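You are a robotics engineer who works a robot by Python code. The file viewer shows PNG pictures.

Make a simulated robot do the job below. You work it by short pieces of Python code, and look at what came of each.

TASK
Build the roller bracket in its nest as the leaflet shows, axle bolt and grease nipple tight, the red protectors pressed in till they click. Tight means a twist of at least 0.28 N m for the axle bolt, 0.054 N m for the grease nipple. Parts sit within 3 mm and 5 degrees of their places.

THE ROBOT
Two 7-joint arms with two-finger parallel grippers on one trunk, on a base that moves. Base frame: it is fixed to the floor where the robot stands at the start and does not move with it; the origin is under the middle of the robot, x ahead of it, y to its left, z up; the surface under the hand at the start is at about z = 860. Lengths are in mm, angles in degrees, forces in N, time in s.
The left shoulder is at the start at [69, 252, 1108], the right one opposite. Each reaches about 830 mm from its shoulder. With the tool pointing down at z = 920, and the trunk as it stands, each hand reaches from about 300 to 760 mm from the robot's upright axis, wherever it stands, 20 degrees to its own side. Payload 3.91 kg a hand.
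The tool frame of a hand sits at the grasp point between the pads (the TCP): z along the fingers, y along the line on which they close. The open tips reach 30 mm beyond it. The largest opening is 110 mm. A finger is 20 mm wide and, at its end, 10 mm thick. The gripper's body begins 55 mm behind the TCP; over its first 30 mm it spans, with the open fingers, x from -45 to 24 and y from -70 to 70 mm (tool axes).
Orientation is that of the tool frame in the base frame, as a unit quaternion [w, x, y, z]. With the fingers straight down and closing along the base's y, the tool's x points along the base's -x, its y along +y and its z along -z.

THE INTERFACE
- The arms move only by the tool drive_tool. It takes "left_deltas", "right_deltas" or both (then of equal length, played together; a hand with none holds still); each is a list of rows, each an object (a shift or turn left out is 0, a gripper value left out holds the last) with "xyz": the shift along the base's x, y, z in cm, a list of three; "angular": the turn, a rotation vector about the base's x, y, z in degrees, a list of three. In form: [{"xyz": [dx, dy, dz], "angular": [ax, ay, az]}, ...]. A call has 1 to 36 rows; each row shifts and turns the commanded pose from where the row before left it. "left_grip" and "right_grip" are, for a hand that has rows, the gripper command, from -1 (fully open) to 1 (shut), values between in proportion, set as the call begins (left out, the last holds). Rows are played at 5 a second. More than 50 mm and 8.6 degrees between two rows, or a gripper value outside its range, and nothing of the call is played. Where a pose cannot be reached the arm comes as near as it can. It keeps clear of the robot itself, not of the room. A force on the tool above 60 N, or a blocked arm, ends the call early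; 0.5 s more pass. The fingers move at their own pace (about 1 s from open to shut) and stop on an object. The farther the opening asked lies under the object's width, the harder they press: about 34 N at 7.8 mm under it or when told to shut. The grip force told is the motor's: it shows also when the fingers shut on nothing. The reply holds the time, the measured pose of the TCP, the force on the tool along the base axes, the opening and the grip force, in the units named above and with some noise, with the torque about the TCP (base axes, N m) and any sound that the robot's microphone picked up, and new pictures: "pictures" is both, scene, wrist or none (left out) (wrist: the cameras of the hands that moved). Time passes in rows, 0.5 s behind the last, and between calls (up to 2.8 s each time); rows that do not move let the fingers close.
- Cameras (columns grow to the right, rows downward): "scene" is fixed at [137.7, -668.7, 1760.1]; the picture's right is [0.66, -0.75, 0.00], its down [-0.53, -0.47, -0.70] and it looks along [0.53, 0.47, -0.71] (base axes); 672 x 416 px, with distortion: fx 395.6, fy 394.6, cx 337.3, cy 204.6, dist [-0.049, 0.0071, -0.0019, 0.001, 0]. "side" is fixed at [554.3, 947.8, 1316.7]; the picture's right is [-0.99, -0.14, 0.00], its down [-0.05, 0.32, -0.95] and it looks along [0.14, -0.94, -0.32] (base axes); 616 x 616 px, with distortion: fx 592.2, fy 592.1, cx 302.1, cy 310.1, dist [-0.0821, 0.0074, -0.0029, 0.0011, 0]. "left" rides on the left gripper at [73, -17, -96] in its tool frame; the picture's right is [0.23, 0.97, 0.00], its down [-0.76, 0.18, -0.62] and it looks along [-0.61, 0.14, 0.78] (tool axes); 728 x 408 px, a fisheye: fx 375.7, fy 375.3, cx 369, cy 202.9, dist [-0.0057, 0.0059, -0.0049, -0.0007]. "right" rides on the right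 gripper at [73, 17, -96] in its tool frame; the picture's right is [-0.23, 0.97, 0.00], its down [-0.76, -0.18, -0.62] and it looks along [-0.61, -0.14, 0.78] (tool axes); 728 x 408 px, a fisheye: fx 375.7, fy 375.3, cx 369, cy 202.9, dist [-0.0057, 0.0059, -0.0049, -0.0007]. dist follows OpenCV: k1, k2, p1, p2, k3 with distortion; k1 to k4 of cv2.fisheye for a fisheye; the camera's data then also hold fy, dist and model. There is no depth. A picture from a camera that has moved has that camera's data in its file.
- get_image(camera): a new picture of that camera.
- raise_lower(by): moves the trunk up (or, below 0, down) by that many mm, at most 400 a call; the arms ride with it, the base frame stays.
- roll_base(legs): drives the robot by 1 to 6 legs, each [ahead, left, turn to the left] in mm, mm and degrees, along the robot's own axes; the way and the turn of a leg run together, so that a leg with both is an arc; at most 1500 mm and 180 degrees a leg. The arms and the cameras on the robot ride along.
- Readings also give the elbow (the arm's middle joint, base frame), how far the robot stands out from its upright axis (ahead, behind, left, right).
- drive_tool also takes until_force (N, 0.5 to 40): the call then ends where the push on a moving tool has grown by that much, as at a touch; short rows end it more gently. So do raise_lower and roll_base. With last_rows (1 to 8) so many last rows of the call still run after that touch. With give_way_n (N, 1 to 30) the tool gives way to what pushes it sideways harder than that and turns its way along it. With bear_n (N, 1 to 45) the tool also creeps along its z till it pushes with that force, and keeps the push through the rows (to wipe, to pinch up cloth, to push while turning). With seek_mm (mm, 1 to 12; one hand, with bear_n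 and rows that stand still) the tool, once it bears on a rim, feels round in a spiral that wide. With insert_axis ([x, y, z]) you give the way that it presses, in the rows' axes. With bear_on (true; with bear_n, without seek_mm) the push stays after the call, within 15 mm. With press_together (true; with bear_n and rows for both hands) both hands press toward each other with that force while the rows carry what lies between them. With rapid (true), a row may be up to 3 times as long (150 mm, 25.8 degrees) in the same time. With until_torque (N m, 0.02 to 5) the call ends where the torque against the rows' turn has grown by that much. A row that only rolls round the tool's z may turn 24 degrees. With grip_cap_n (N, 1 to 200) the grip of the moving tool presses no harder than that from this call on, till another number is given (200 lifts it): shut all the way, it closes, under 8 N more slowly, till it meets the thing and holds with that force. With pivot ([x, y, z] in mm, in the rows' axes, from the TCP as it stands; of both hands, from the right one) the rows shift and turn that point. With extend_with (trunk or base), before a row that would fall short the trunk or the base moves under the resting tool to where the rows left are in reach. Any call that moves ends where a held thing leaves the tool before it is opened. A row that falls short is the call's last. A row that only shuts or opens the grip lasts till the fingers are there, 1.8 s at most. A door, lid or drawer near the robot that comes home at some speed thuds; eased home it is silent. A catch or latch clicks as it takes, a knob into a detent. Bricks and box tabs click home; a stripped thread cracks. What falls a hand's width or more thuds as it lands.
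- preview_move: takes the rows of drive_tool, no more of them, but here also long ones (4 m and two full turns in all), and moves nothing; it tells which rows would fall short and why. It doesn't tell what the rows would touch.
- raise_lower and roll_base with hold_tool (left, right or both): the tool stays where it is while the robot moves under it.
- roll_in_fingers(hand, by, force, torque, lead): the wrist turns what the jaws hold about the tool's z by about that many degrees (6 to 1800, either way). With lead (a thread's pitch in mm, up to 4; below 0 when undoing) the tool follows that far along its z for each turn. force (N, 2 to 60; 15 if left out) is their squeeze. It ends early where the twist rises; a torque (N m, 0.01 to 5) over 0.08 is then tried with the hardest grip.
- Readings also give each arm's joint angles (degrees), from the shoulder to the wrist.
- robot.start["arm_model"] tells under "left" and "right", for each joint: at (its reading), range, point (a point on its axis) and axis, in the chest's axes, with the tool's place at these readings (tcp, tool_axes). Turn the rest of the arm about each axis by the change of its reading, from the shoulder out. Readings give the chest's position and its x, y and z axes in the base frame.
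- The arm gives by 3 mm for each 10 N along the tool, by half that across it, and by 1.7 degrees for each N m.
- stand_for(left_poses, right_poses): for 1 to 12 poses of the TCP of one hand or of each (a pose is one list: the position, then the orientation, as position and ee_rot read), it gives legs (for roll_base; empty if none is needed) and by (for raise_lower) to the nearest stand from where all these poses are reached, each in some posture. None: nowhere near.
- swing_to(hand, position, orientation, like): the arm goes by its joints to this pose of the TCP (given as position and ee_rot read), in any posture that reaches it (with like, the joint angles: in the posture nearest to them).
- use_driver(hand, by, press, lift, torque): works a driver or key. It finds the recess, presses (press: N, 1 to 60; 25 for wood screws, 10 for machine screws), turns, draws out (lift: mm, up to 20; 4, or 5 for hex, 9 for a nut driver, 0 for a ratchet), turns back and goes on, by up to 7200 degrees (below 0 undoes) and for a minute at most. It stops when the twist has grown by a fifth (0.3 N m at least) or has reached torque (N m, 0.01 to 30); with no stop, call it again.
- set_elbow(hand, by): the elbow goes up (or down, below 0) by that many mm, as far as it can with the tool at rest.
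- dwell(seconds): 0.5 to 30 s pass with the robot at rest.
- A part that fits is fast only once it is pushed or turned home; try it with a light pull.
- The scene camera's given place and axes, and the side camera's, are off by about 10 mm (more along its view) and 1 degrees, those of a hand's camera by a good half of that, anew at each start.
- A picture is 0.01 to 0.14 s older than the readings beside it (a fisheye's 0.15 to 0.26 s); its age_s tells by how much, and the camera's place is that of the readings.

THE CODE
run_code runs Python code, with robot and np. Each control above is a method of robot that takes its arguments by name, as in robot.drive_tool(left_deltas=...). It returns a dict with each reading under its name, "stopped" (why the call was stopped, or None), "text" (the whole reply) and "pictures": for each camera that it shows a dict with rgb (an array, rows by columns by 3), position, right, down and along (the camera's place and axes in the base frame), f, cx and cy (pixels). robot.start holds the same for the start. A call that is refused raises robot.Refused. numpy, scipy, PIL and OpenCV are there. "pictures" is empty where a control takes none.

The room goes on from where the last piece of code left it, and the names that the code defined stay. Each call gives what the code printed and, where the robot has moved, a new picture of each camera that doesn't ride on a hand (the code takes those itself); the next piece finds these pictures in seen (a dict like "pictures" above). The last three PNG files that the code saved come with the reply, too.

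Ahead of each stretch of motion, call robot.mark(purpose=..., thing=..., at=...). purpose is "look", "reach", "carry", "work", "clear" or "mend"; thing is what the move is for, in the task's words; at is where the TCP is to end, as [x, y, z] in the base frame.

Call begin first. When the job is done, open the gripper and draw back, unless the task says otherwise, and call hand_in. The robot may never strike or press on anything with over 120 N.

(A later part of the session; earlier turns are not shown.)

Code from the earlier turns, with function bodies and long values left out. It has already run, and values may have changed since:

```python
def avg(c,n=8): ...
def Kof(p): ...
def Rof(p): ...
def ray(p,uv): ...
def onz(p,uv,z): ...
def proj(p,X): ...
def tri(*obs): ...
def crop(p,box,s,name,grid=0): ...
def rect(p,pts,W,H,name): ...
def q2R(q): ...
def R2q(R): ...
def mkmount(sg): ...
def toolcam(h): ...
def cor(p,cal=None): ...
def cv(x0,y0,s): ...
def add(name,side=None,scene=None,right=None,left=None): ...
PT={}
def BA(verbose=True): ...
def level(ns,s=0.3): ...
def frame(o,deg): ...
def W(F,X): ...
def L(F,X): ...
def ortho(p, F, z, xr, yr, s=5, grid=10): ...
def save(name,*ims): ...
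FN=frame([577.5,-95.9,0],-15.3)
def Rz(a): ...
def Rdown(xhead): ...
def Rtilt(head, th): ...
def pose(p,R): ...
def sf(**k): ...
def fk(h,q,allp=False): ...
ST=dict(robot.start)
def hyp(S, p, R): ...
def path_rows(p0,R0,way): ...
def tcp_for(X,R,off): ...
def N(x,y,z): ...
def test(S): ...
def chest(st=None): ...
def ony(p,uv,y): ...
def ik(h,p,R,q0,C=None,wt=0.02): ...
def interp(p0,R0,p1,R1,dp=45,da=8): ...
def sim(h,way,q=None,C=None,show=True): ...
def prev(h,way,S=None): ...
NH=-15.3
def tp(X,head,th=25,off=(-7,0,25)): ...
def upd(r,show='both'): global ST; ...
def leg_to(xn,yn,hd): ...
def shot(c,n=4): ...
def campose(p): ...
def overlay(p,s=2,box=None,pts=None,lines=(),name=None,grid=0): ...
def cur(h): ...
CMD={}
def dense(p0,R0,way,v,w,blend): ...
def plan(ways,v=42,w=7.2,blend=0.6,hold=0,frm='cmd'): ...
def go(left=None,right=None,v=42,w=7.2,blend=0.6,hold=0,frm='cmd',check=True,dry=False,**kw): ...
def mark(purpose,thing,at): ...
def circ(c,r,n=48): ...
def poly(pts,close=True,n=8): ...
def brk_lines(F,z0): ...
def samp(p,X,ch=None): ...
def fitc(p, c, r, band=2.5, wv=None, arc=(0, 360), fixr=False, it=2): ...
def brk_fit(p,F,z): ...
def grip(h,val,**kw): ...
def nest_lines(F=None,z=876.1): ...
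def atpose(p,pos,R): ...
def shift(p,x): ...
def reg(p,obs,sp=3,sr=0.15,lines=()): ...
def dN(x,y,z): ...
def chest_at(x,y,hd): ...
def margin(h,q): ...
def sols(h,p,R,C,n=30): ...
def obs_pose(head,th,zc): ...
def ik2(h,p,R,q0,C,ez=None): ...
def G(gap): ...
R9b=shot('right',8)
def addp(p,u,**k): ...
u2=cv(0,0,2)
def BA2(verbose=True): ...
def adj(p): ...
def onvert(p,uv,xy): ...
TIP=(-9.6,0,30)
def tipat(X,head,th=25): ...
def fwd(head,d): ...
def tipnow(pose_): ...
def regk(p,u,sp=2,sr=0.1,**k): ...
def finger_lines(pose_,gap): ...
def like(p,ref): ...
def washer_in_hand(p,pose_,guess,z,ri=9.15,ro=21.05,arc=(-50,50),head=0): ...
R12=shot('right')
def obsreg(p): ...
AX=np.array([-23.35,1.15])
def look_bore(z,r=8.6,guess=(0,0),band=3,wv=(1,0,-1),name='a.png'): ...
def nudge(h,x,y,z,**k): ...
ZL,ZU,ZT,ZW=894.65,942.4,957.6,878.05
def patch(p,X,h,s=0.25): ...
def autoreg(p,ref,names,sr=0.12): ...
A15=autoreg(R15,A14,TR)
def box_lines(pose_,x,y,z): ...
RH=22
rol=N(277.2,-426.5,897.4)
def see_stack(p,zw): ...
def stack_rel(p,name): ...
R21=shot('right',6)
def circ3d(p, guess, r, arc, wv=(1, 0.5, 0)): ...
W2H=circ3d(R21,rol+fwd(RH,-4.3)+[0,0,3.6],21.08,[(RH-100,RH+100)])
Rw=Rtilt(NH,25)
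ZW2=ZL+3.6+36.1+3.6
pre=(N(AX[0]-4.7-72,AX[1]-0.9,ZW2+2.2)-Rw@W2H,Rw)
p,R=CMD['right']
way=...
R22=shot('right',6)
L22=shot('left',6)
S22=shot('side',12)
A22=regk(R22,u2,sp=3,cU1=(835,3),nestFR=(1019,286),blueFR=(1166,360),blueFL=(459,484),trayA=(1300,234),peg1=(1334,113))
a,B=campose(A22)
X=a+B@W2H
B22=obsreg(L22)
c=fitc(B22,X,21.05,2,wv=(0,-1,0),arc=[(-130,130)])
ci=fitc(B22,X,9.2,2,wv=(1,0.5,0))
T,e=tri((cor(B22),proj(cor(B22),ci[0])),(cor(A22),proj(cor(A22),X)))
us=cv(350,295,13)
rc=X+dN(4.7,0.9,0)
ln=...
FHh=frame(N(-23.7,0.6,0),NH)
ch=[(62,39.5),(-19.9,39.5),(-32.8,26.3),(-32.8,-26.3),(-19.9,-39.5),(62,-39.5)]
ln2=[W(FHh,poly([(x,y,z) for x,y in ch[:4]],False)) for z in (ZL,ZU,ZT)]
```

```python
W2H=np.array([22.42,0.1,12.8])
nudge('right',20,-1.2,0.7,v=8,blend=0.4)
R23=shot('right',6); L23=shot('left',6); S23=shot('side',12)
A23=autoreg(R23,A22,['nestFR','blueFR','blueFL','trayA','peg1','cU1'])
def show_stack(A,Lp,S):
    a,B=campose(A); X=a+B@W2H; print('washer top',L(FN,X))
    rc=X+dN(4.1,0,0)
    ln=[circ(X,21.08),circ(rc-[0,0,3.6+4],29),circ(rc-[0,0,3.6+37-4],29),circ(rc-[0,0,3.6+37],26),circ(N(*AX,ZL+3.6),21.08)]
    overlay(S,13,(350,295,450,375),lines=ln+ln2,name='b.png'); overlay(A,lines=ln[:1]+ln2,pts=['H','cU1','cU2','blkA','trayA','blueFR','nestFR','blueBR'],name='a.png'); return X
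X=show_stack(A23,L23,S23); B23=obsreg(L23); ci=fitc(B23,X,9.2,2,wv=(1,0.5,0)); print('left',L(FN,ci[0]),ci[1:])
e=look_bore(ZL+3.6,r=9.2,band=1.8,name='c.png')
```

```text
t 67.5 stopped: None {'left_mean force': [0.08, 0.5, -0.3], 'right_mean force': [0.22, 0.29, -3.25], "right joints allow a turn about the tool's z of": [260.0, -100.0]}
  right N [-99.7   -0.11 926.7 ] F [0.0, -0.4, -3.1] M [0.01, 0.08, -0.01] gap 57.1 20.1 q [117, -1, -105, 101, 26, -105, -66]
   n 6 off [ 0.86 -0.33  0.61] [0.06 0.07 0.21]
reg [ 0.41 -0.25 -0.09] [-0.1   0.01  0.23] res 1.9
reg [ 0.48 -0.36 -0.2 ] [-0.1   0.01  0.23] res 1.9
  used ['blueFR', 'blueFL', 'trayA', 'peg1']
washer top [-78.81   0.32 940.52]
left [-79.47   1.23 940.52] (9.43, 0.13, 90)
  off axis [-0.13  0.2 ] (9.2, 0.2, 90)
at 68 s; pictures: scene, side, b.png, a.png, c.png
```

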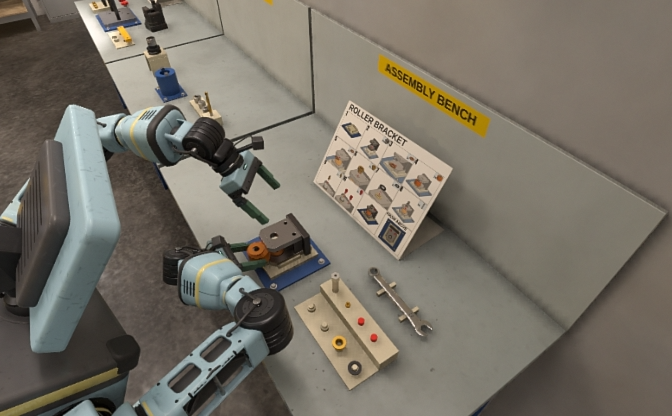

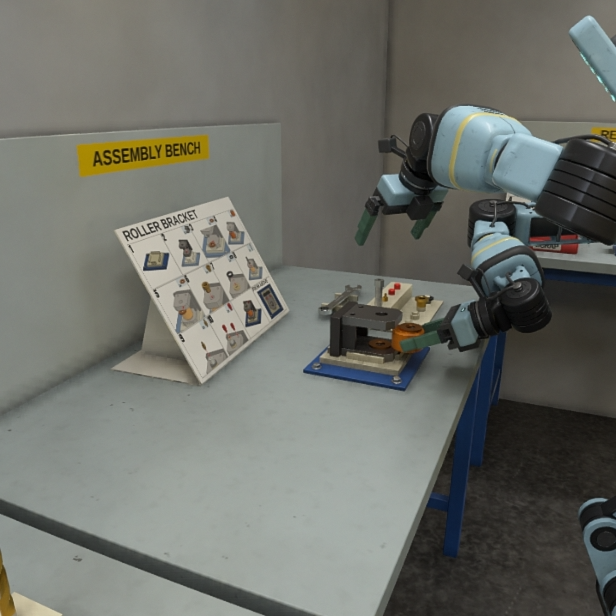

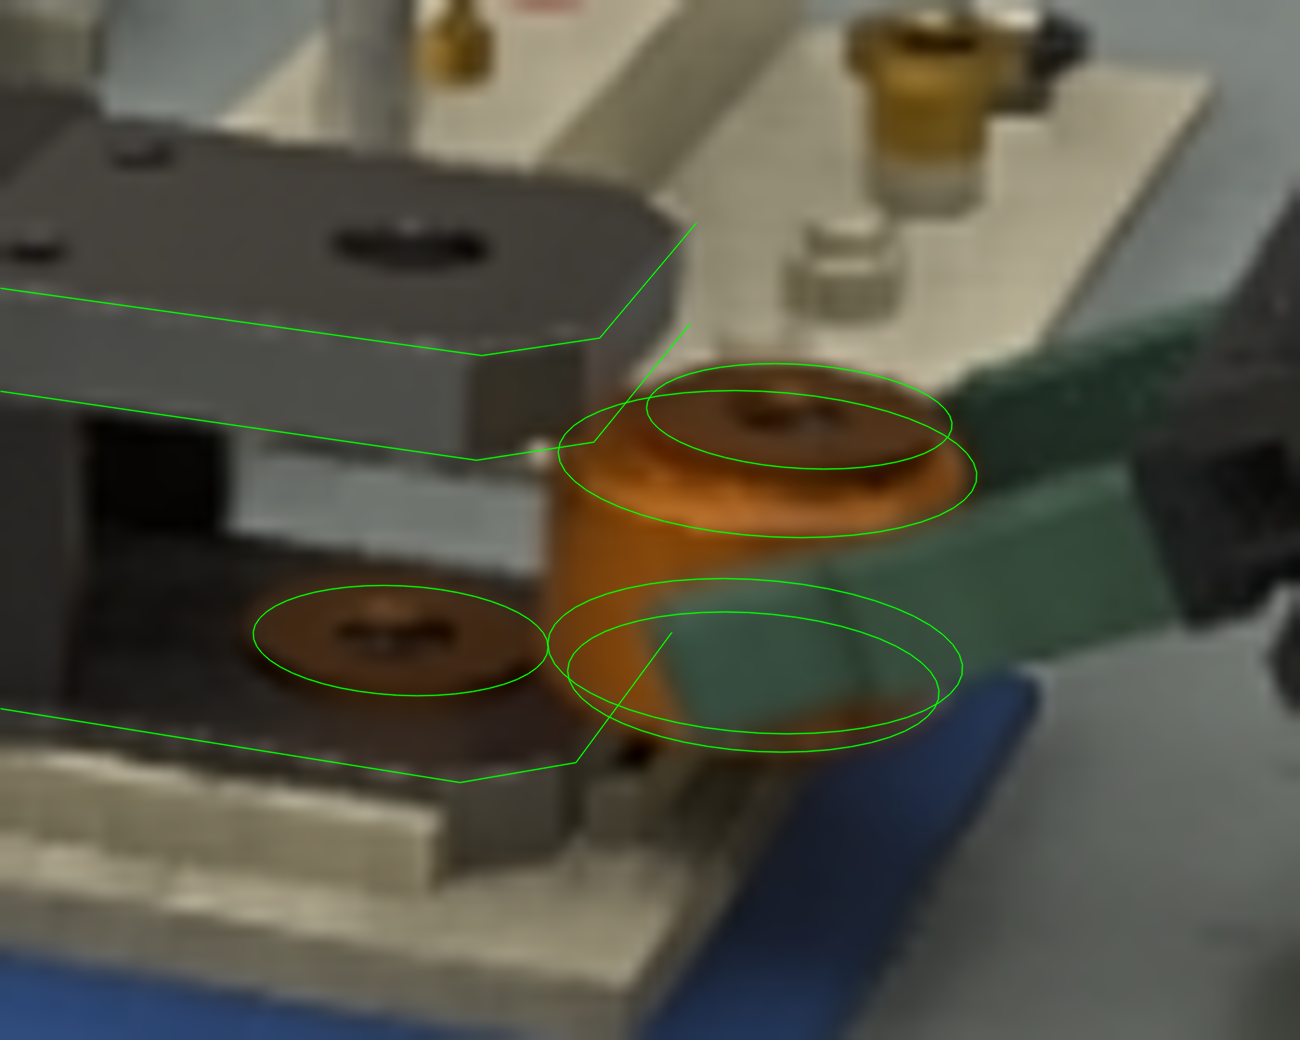

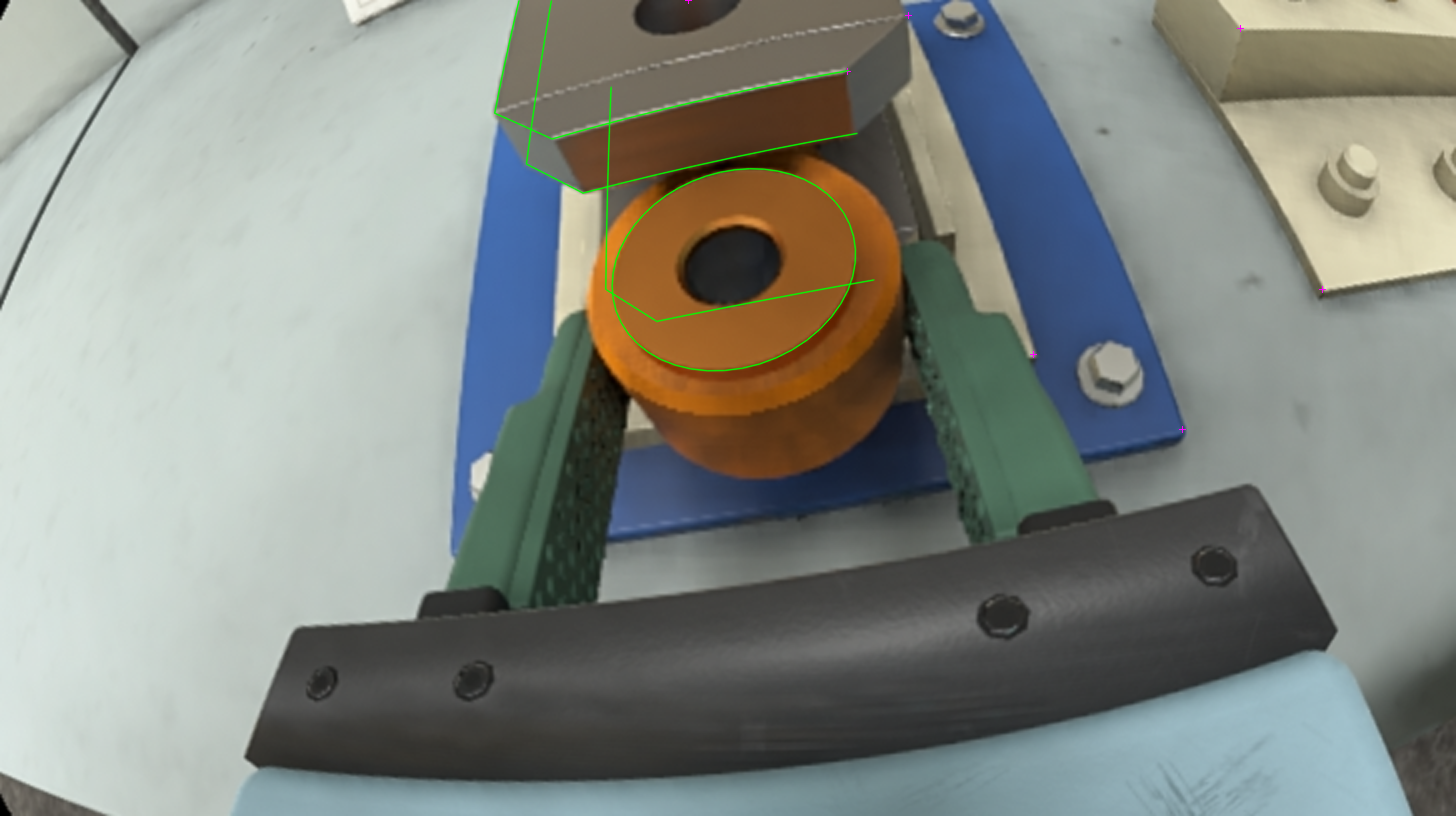

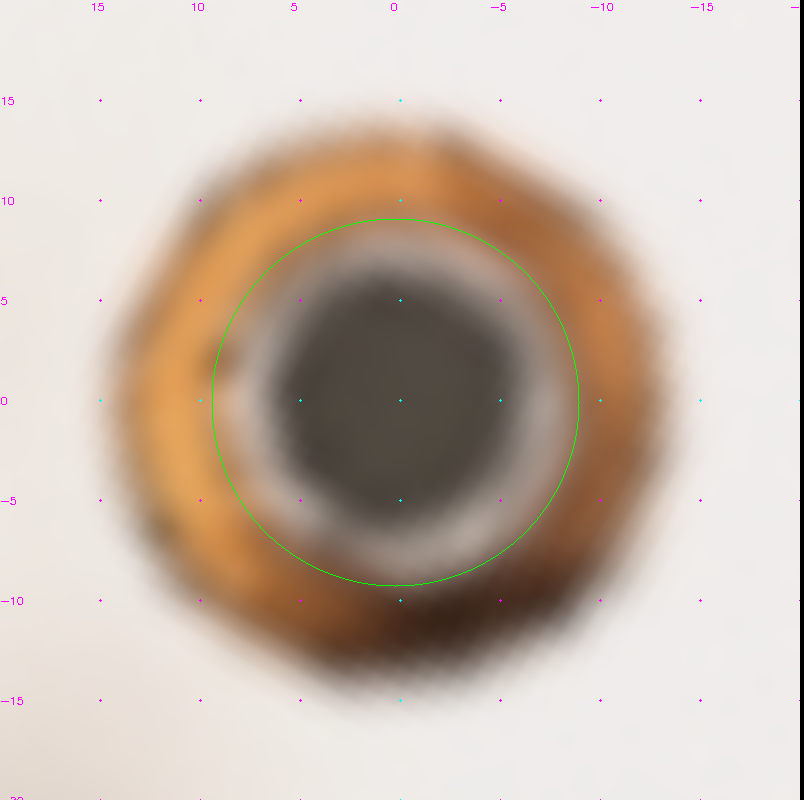

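```python
p,R=CMD['right']
go(right=[(p+dN(2,0,0.7),R),(p+dN(14,0,0.7),R)],v=[2,5],blend=0.3,hold=2)
R24=shot('right',6); L24=shot('left',6); S24=shot('side',12)
A24=autoreg(R24,A23,['blueFR','trayA','peg1','cU1','cU2','blkA'])
X=show_stack(A24,L24,S24)
e=look_bore(ZL+3.6,r=9.2,band=1.8,name='c.png')
```

```text
t 69.0 stopped: None {'left_mean force': [-0.04, -0.09, 0.29], 'right_mean force': [-0.41, 0.11, -5.67], "right joints allow a turn about the tool's z of": [260.0, -100.0]}
  right N [-86.04  -0.42 927.5 ] F [-0.6, 1.5, -6.6] M [0.04, 0.14, 0.03] gap 57.1 20.5 q [117, 0, -105, 100, 26, -103, -68]
   n 7 off [ 0.52 -0.63  0.71] [-0.03  0.28  0.33]
reg [-1.66 -0.07 -0.5 ] [-0.02 -0.02  0.18] res 1.6
reg [-1.6   0.03 -0.49] [-0.04 -0.01  0.15] res 1.3
  used ['blueFR', 'trayA', 'cU1', 'blkA']
washer top [-65.94   0.09 942.19]
  off axis [-0.06  0.2 ] (9.2, 0.26, 90)
at 69 s; pictures: scene, side, b.png, a.png, c.png
```

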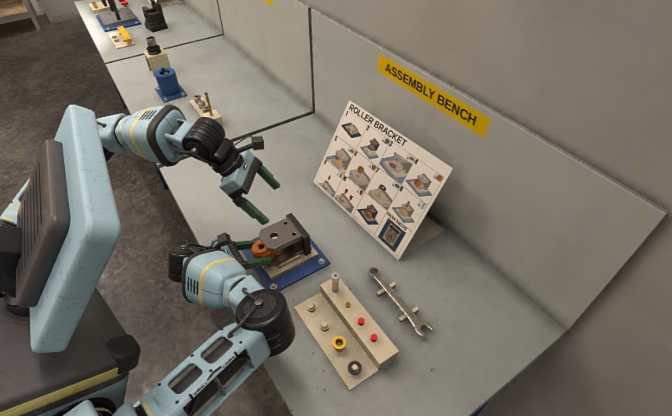

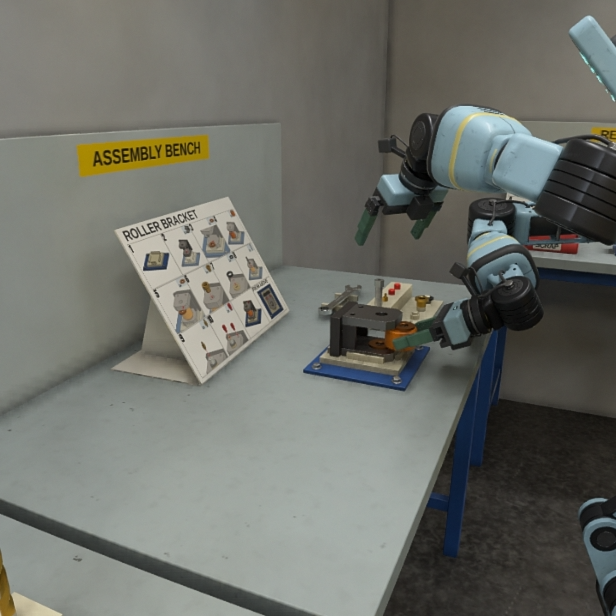

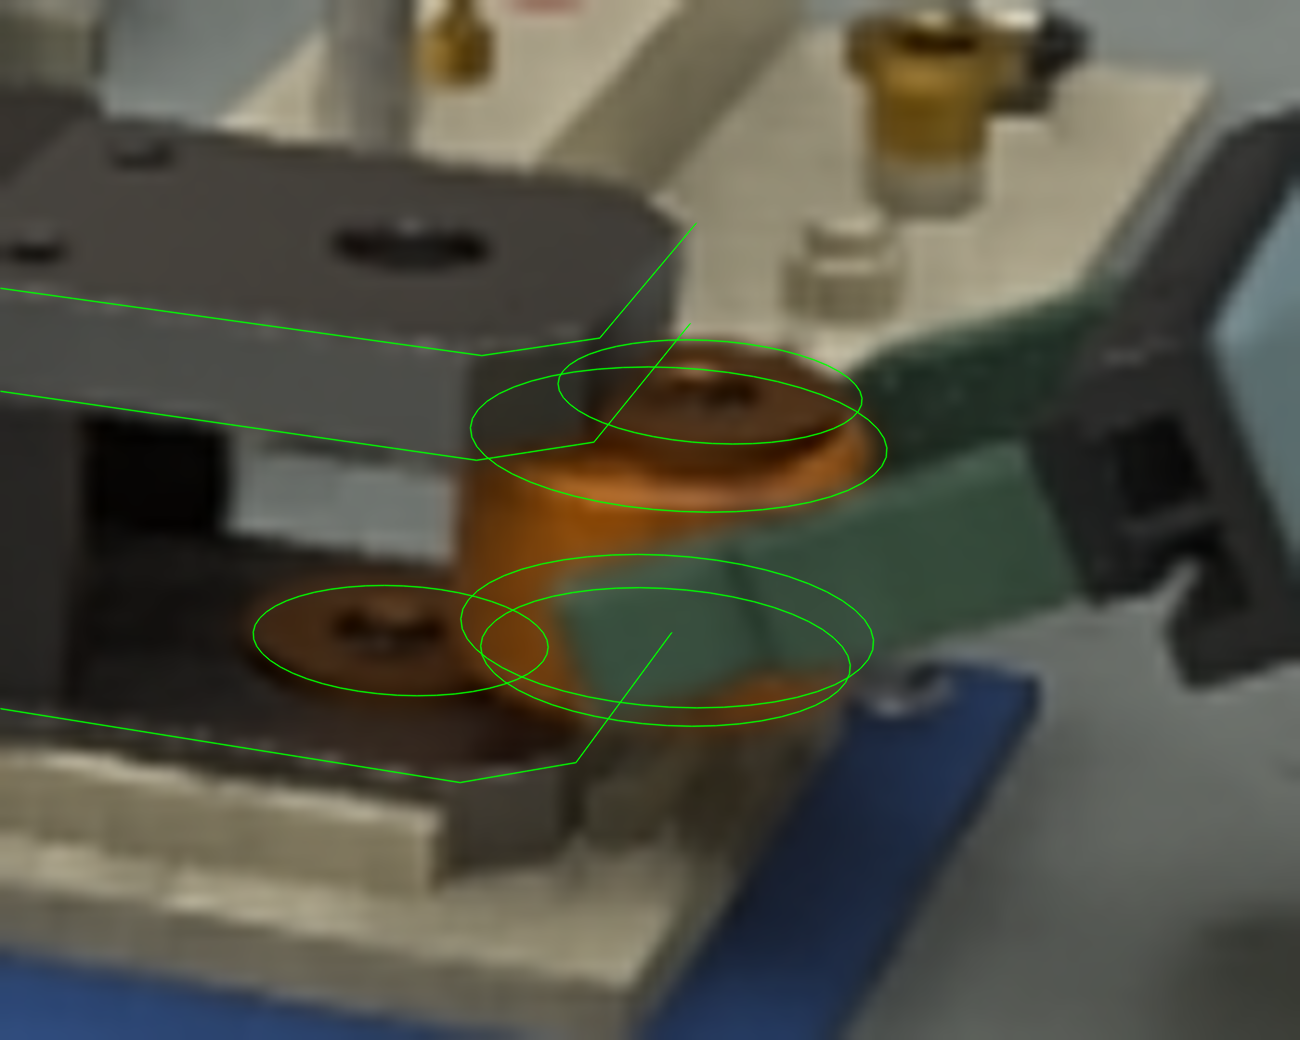

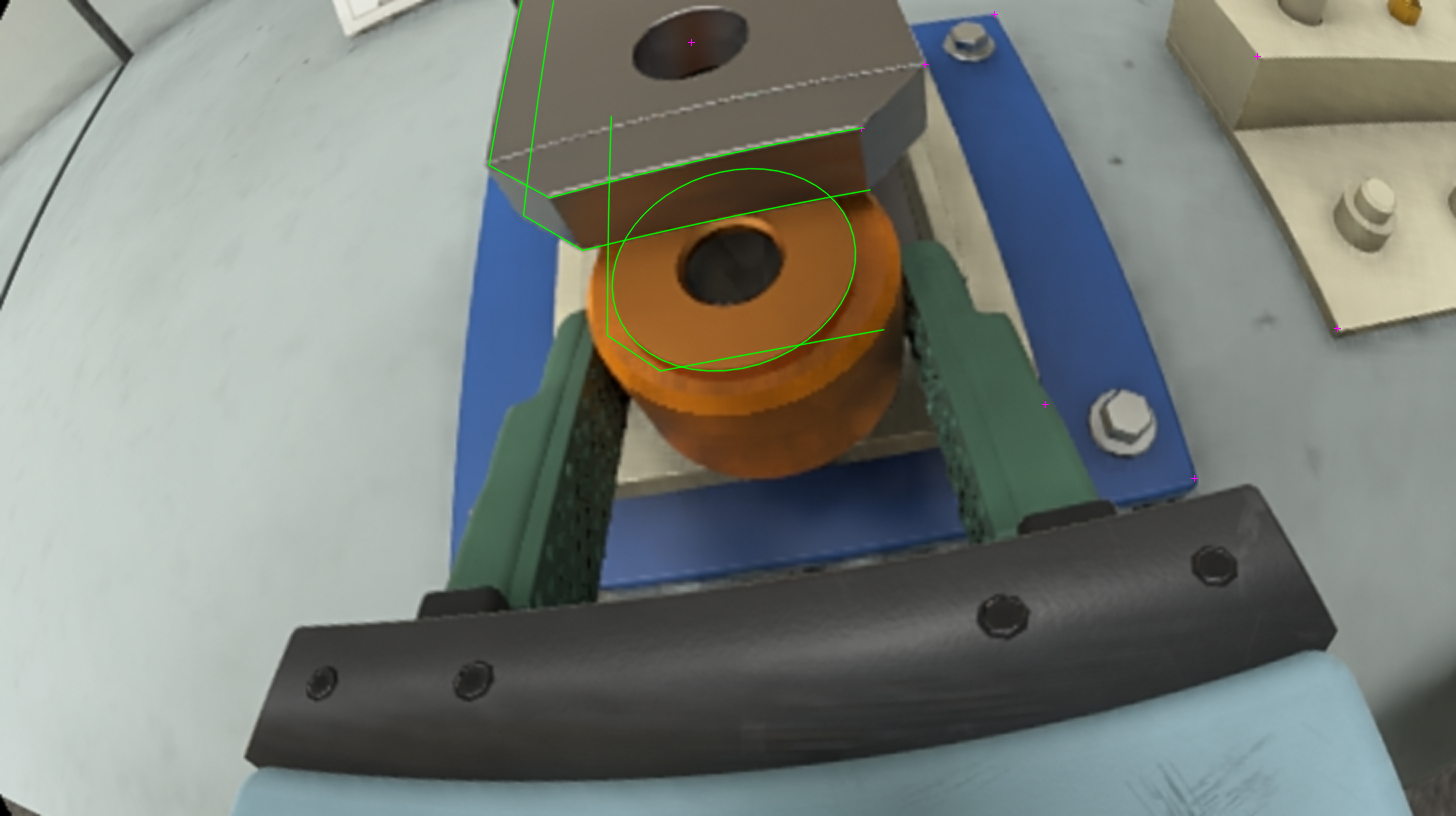

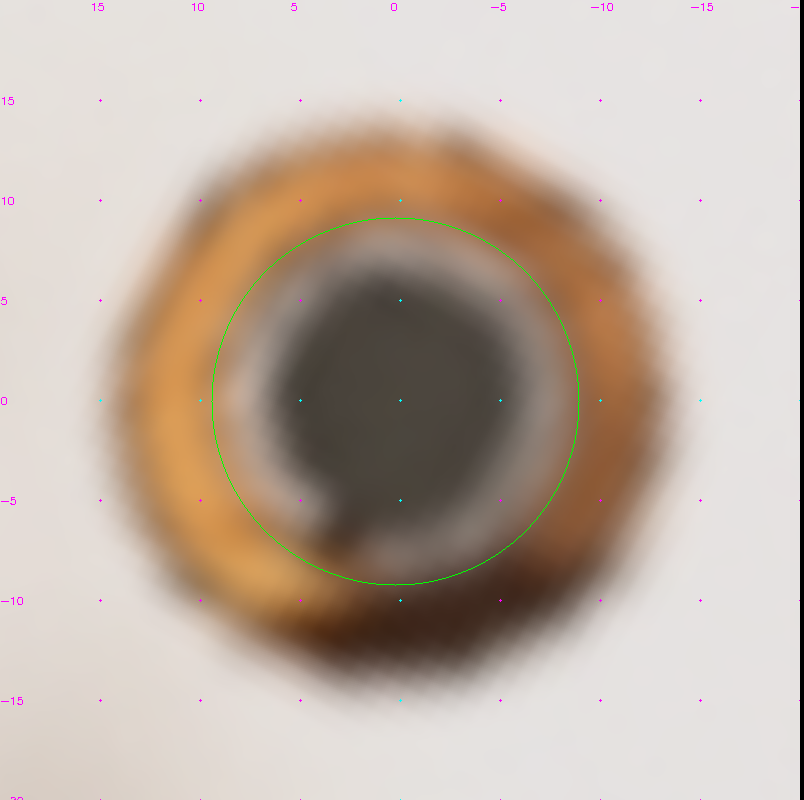

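```python
p,R=CMD['right']
go(right=[(p+dN(1,0,-1.5),R),(p+dN(32,0.5,-1.6),R)],v=[2,6],blend=0.3,hold=2)
R25=shot('right',6); L25=shot('left',6); S25=shot('side',12)
A25=autoreg(R25,A24,['H','trayA','blueBR','cU1','cU2','blkA'])
X=show_stack(A25,L25,S25)
e=look_bore(941,r=9.3,guess=L(FN,X)[:2]-[-23.7,0.5],band=1.8,wv=(1,0.5,0),name='c.png')
```

```text
t 70.9 stopped: None {'left_mean force': [-0.19, -0.07, 0.02], 'right_mean force': [-0.48, 0.08, -0.34], "right joints allow a turn about the tool's z of": [260.0, -110.0]}
  right N [-54.66   0.08 927.5 ] F [-1.0, 0.6, -0.5] M [-0.01, 0.04, -0.01] gap 57.1 20.0 q [117, 1, -105, 95, 25, -98, -70]
   n 9 off [-0.1  -0.64  2.31] [-0.02 -0.04  0.16]
reg [-0.46  0.61 -0.92] [ 0.02 -0.1   0.13] res 1.1
reg [-0.5   0.52 -1.13] [ 0.02 -0.11  0.16] res 1.3
  used ['trayA', 'blueBR', 'cU2', 'blkA']
washer top [-33.91   0.13 941.1 ]
  off axis [-10.49   0.16] (9.3, 0.2, 67)
at 71 s; pictures: scene, side, b.png, a.png, c.png
```

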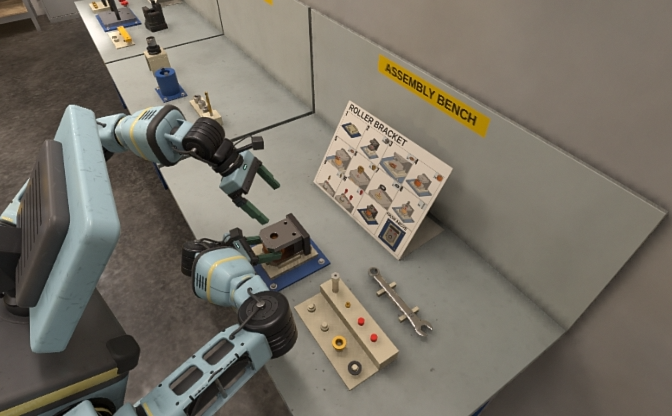

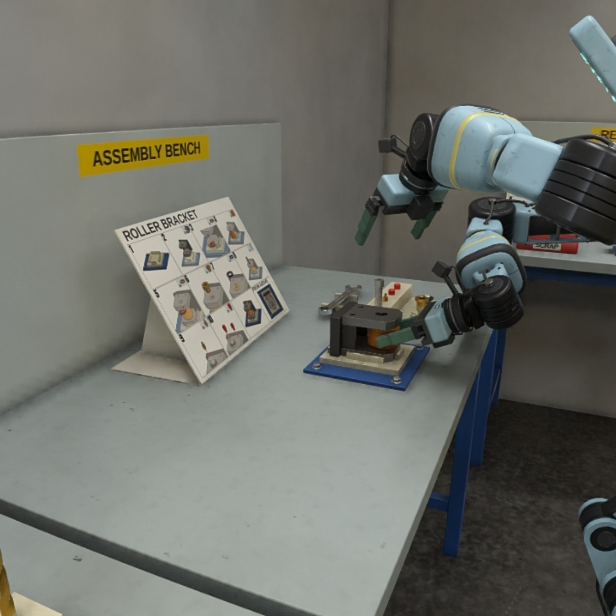

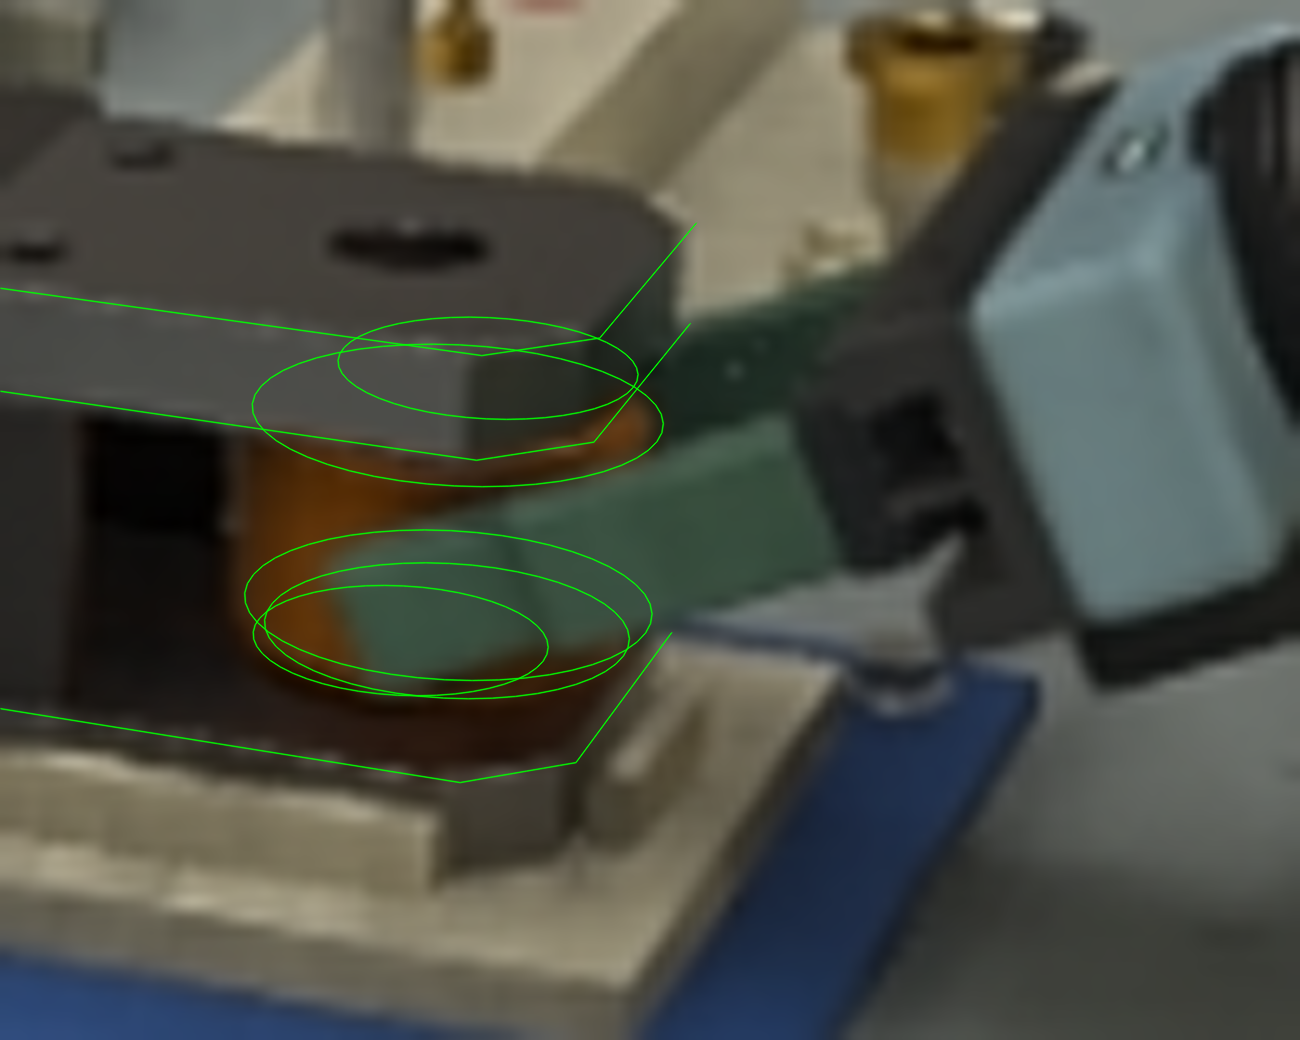

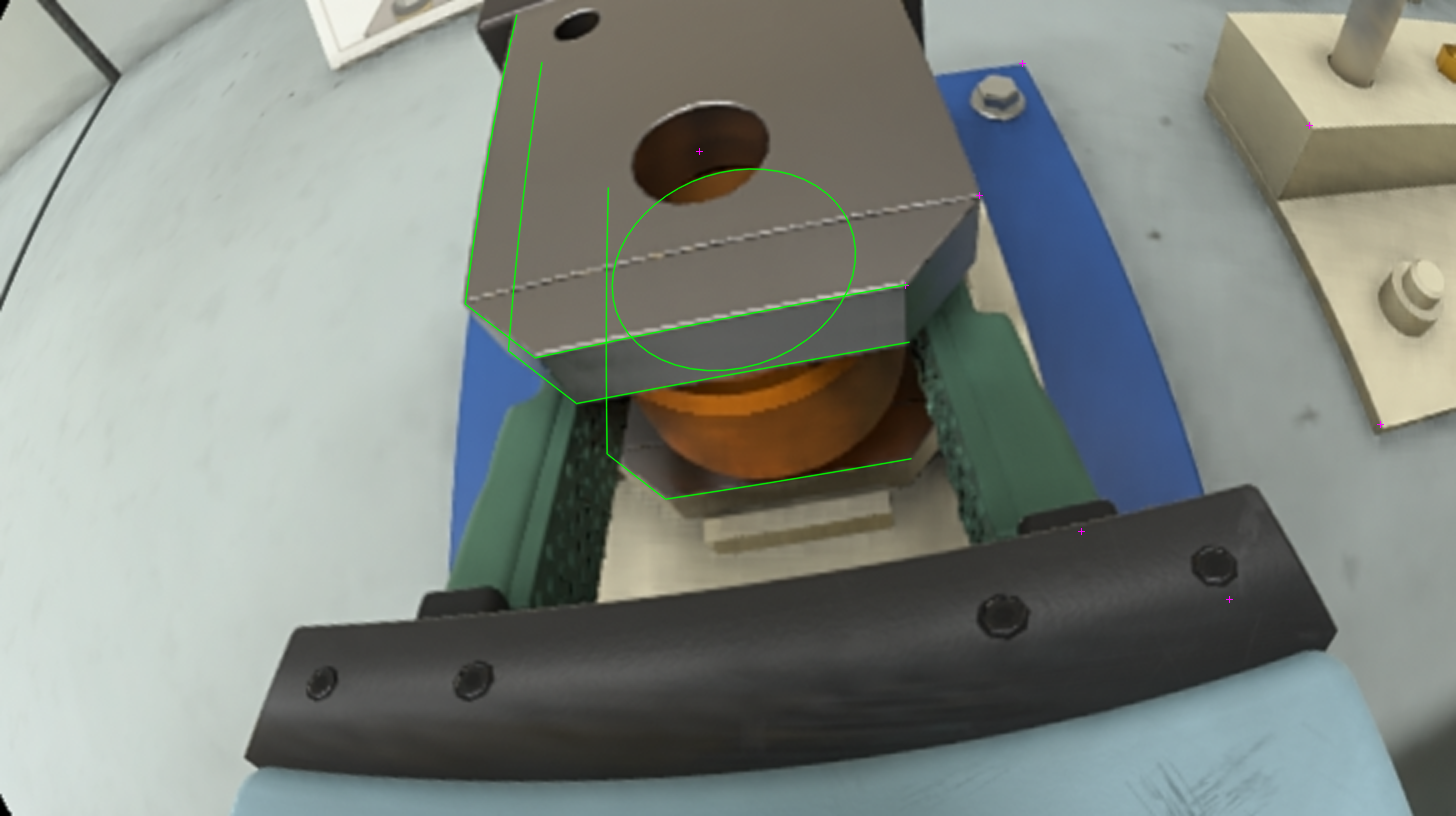

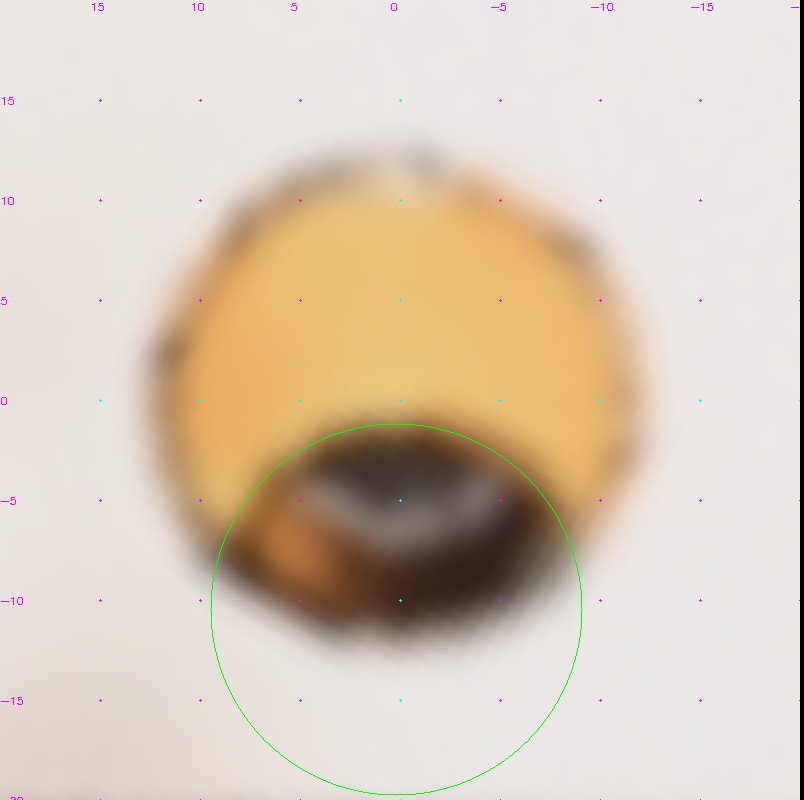

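```python
pg=PT['peg1']; bk=PT['peg4']
def cyl(c,r,zs): return [circ([c[0],c[1],z],r) for z in zs]
u=proj(cor(A25),pg).astype(int); a1=overlay(A25,14,(u[0]-32,u[1]-22,min(u[0]+24,728),u[1]+36),lines=cyl(pg,7,[881.6])+cyl(pg,10.5,[864.5,874.5]))
u=proj(cor(A15),pg).astype(int); a2=overlay(A15,12,(u[0]-24,u[1]-22,u[0]+34,u[1]+42),lines=cyl(pg,7,[881.6])+cyl(pg,10.5,[864.5,874.5]))
save('a.png',a1,a2)
u=proj(cor(A15),bk).astype(int); a1=overlay(A15,9,(u[0]-42,u[1]-36,u[0]+36,u[1]+50)); a2=overlay(A15,9,(u[0]-42,u[1]-36,u[0]+36,u[1]+50),lines=cyl(bk,7,[881.4])+cyl(bk,15,[878,874.5]))
save('b.png',a1,a2)
u=proj(cor(adj(R12)),PT['peg2']).astype(int)
save('c.png',crop(R12,(690,35,728,100),14,None),crop(R9b,(695,150,728,230),12,None),crop(R22,(380,130,440,200),10,None))
```

```text
at 71 s; pictures: a.png, b.png, c.png
```

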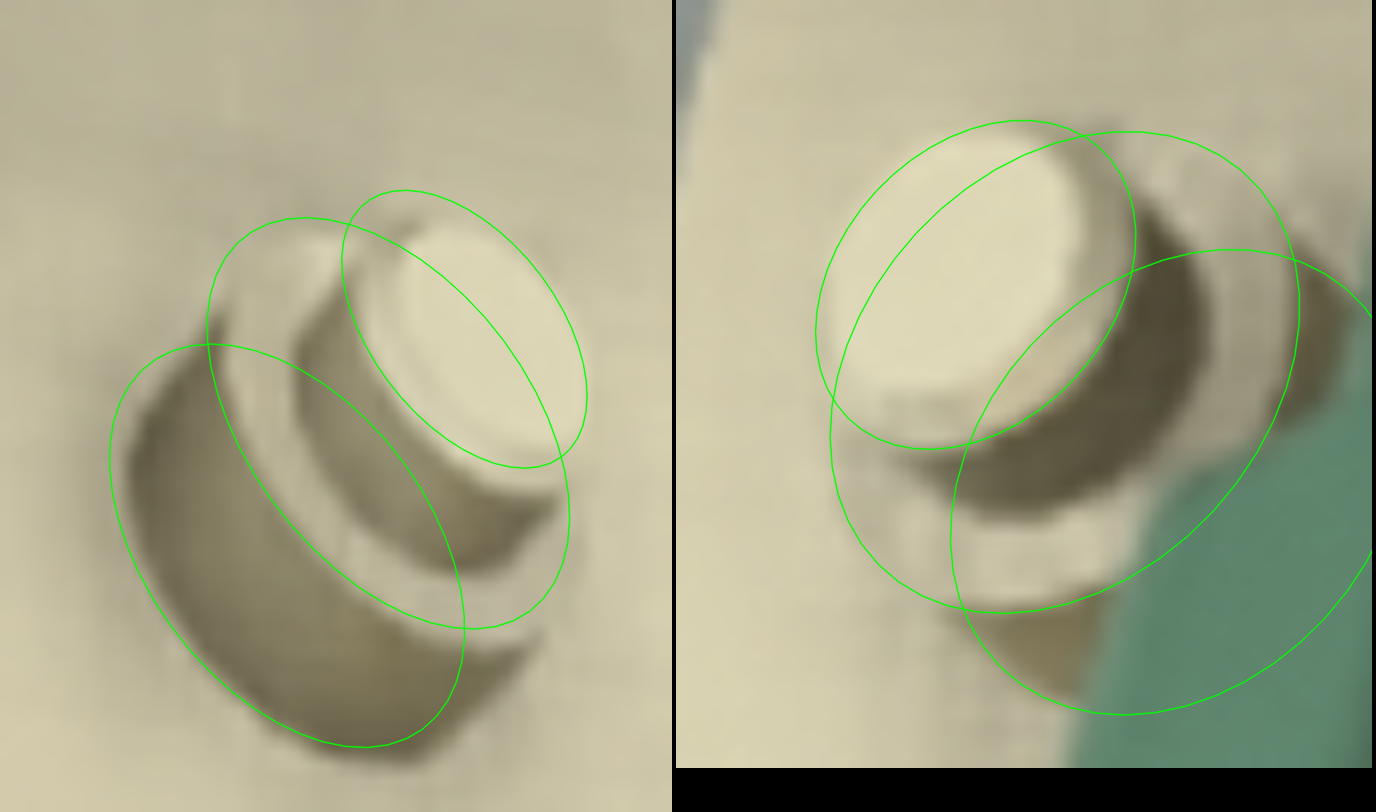

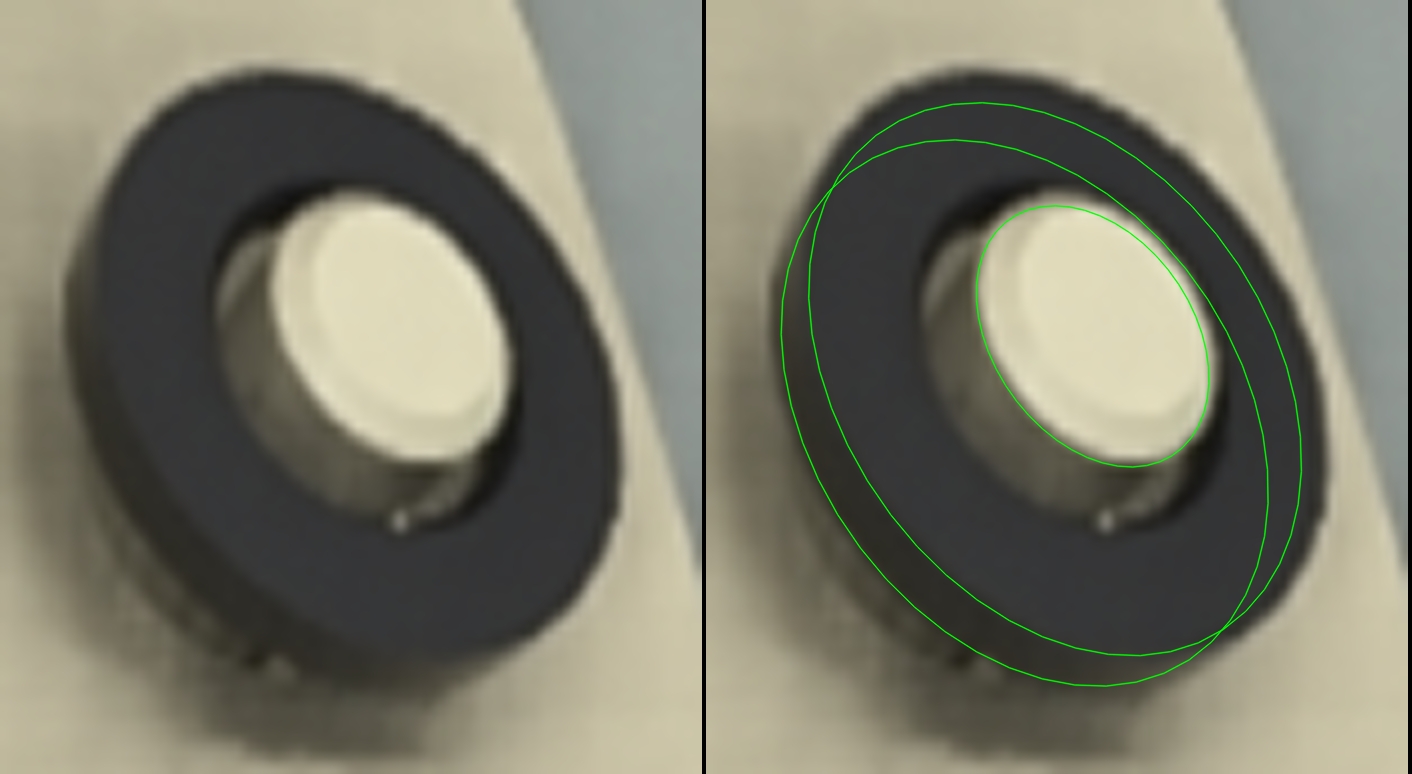

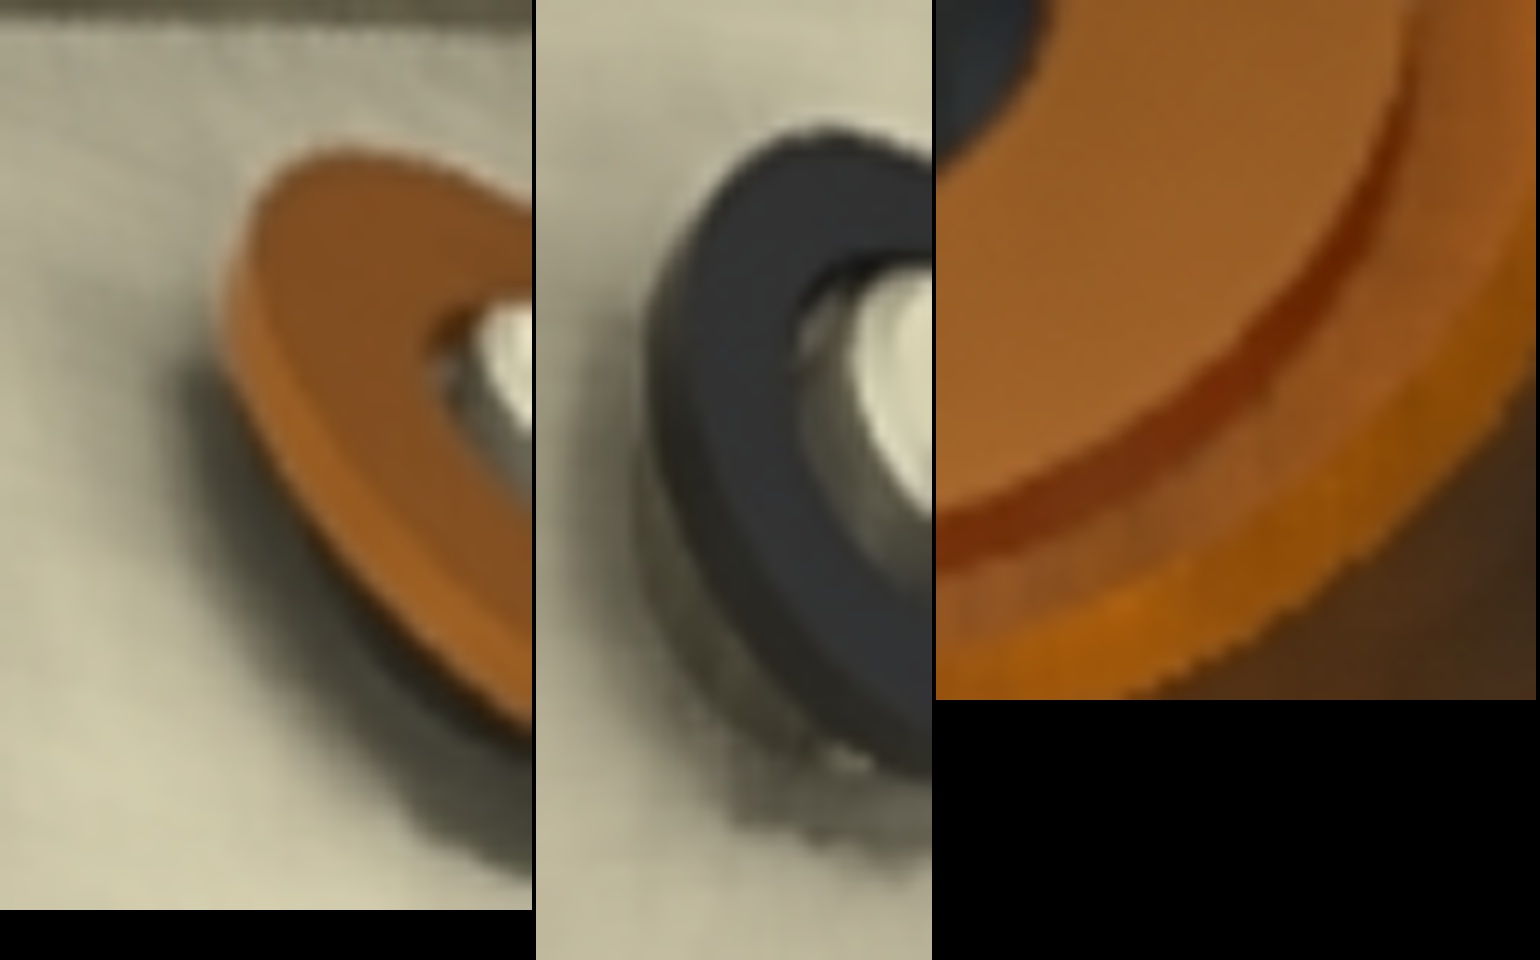

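```python
p,R=CMD['right']
go(right=[(p+dN(0.3,0,0.7),R),(p+dN(6.2,0,0.7),R)],v=[1,2.5],blend=0,hold=2)
R26=shot('right',6); L26=shot('left',6); S26=shot('side',8)
A26=autoreg(R26,A25,['H','trayA','blueBR','cU1','cU2','blkA'])
X=show_stack(A26,L26,S26)
e=look_bore(941,r=9.3,guess=L(FN,X)[:2]-[-23.7,0.5],band=1.8,wv=(1,0.5,0),name='c.png')
save('b.png',ortho(obsreg(L26),frame(N(*AX,0),NH),900,(-20,20),(-20,20),20,5))
```

```text
t 72.2 stopped: None {'left_mean force': [0.17, -0.64, -0.25], 'right_mean force': [-0.25, 0.24, -0.14], "right joints allow a turn about the tool's z of": [260.0, -110.0]}
  right N [-48.07  -0.5  927.  ] F [-0.3, 0.0, 0.2] M [-0.03, 0.02, 0.0] gap 57.1 20.5 q [118, 1, -106, 94, 26, -96, -70]
   n 6 off [ 0.29 -1.22  1.11] [-0.02 -0.04  0.16]
reg [-0.26 -0.92  0.04] [-0.07 -0.06  0.04] res 1.5
reg [-0.25 -1.03 -0.1 ] [-0.06 -0.08  0.05] res 1.6
  used ['trayA', 'blueBR', 'cU1', 'cU2', 'blkA']
washer top [-27.87  -0.59 940.76]
  off axis [-4.37 -0.74] (9.3, 0.37, 90)
at 72 s; pictures: scene, side, a.png, c.png, b.png
```

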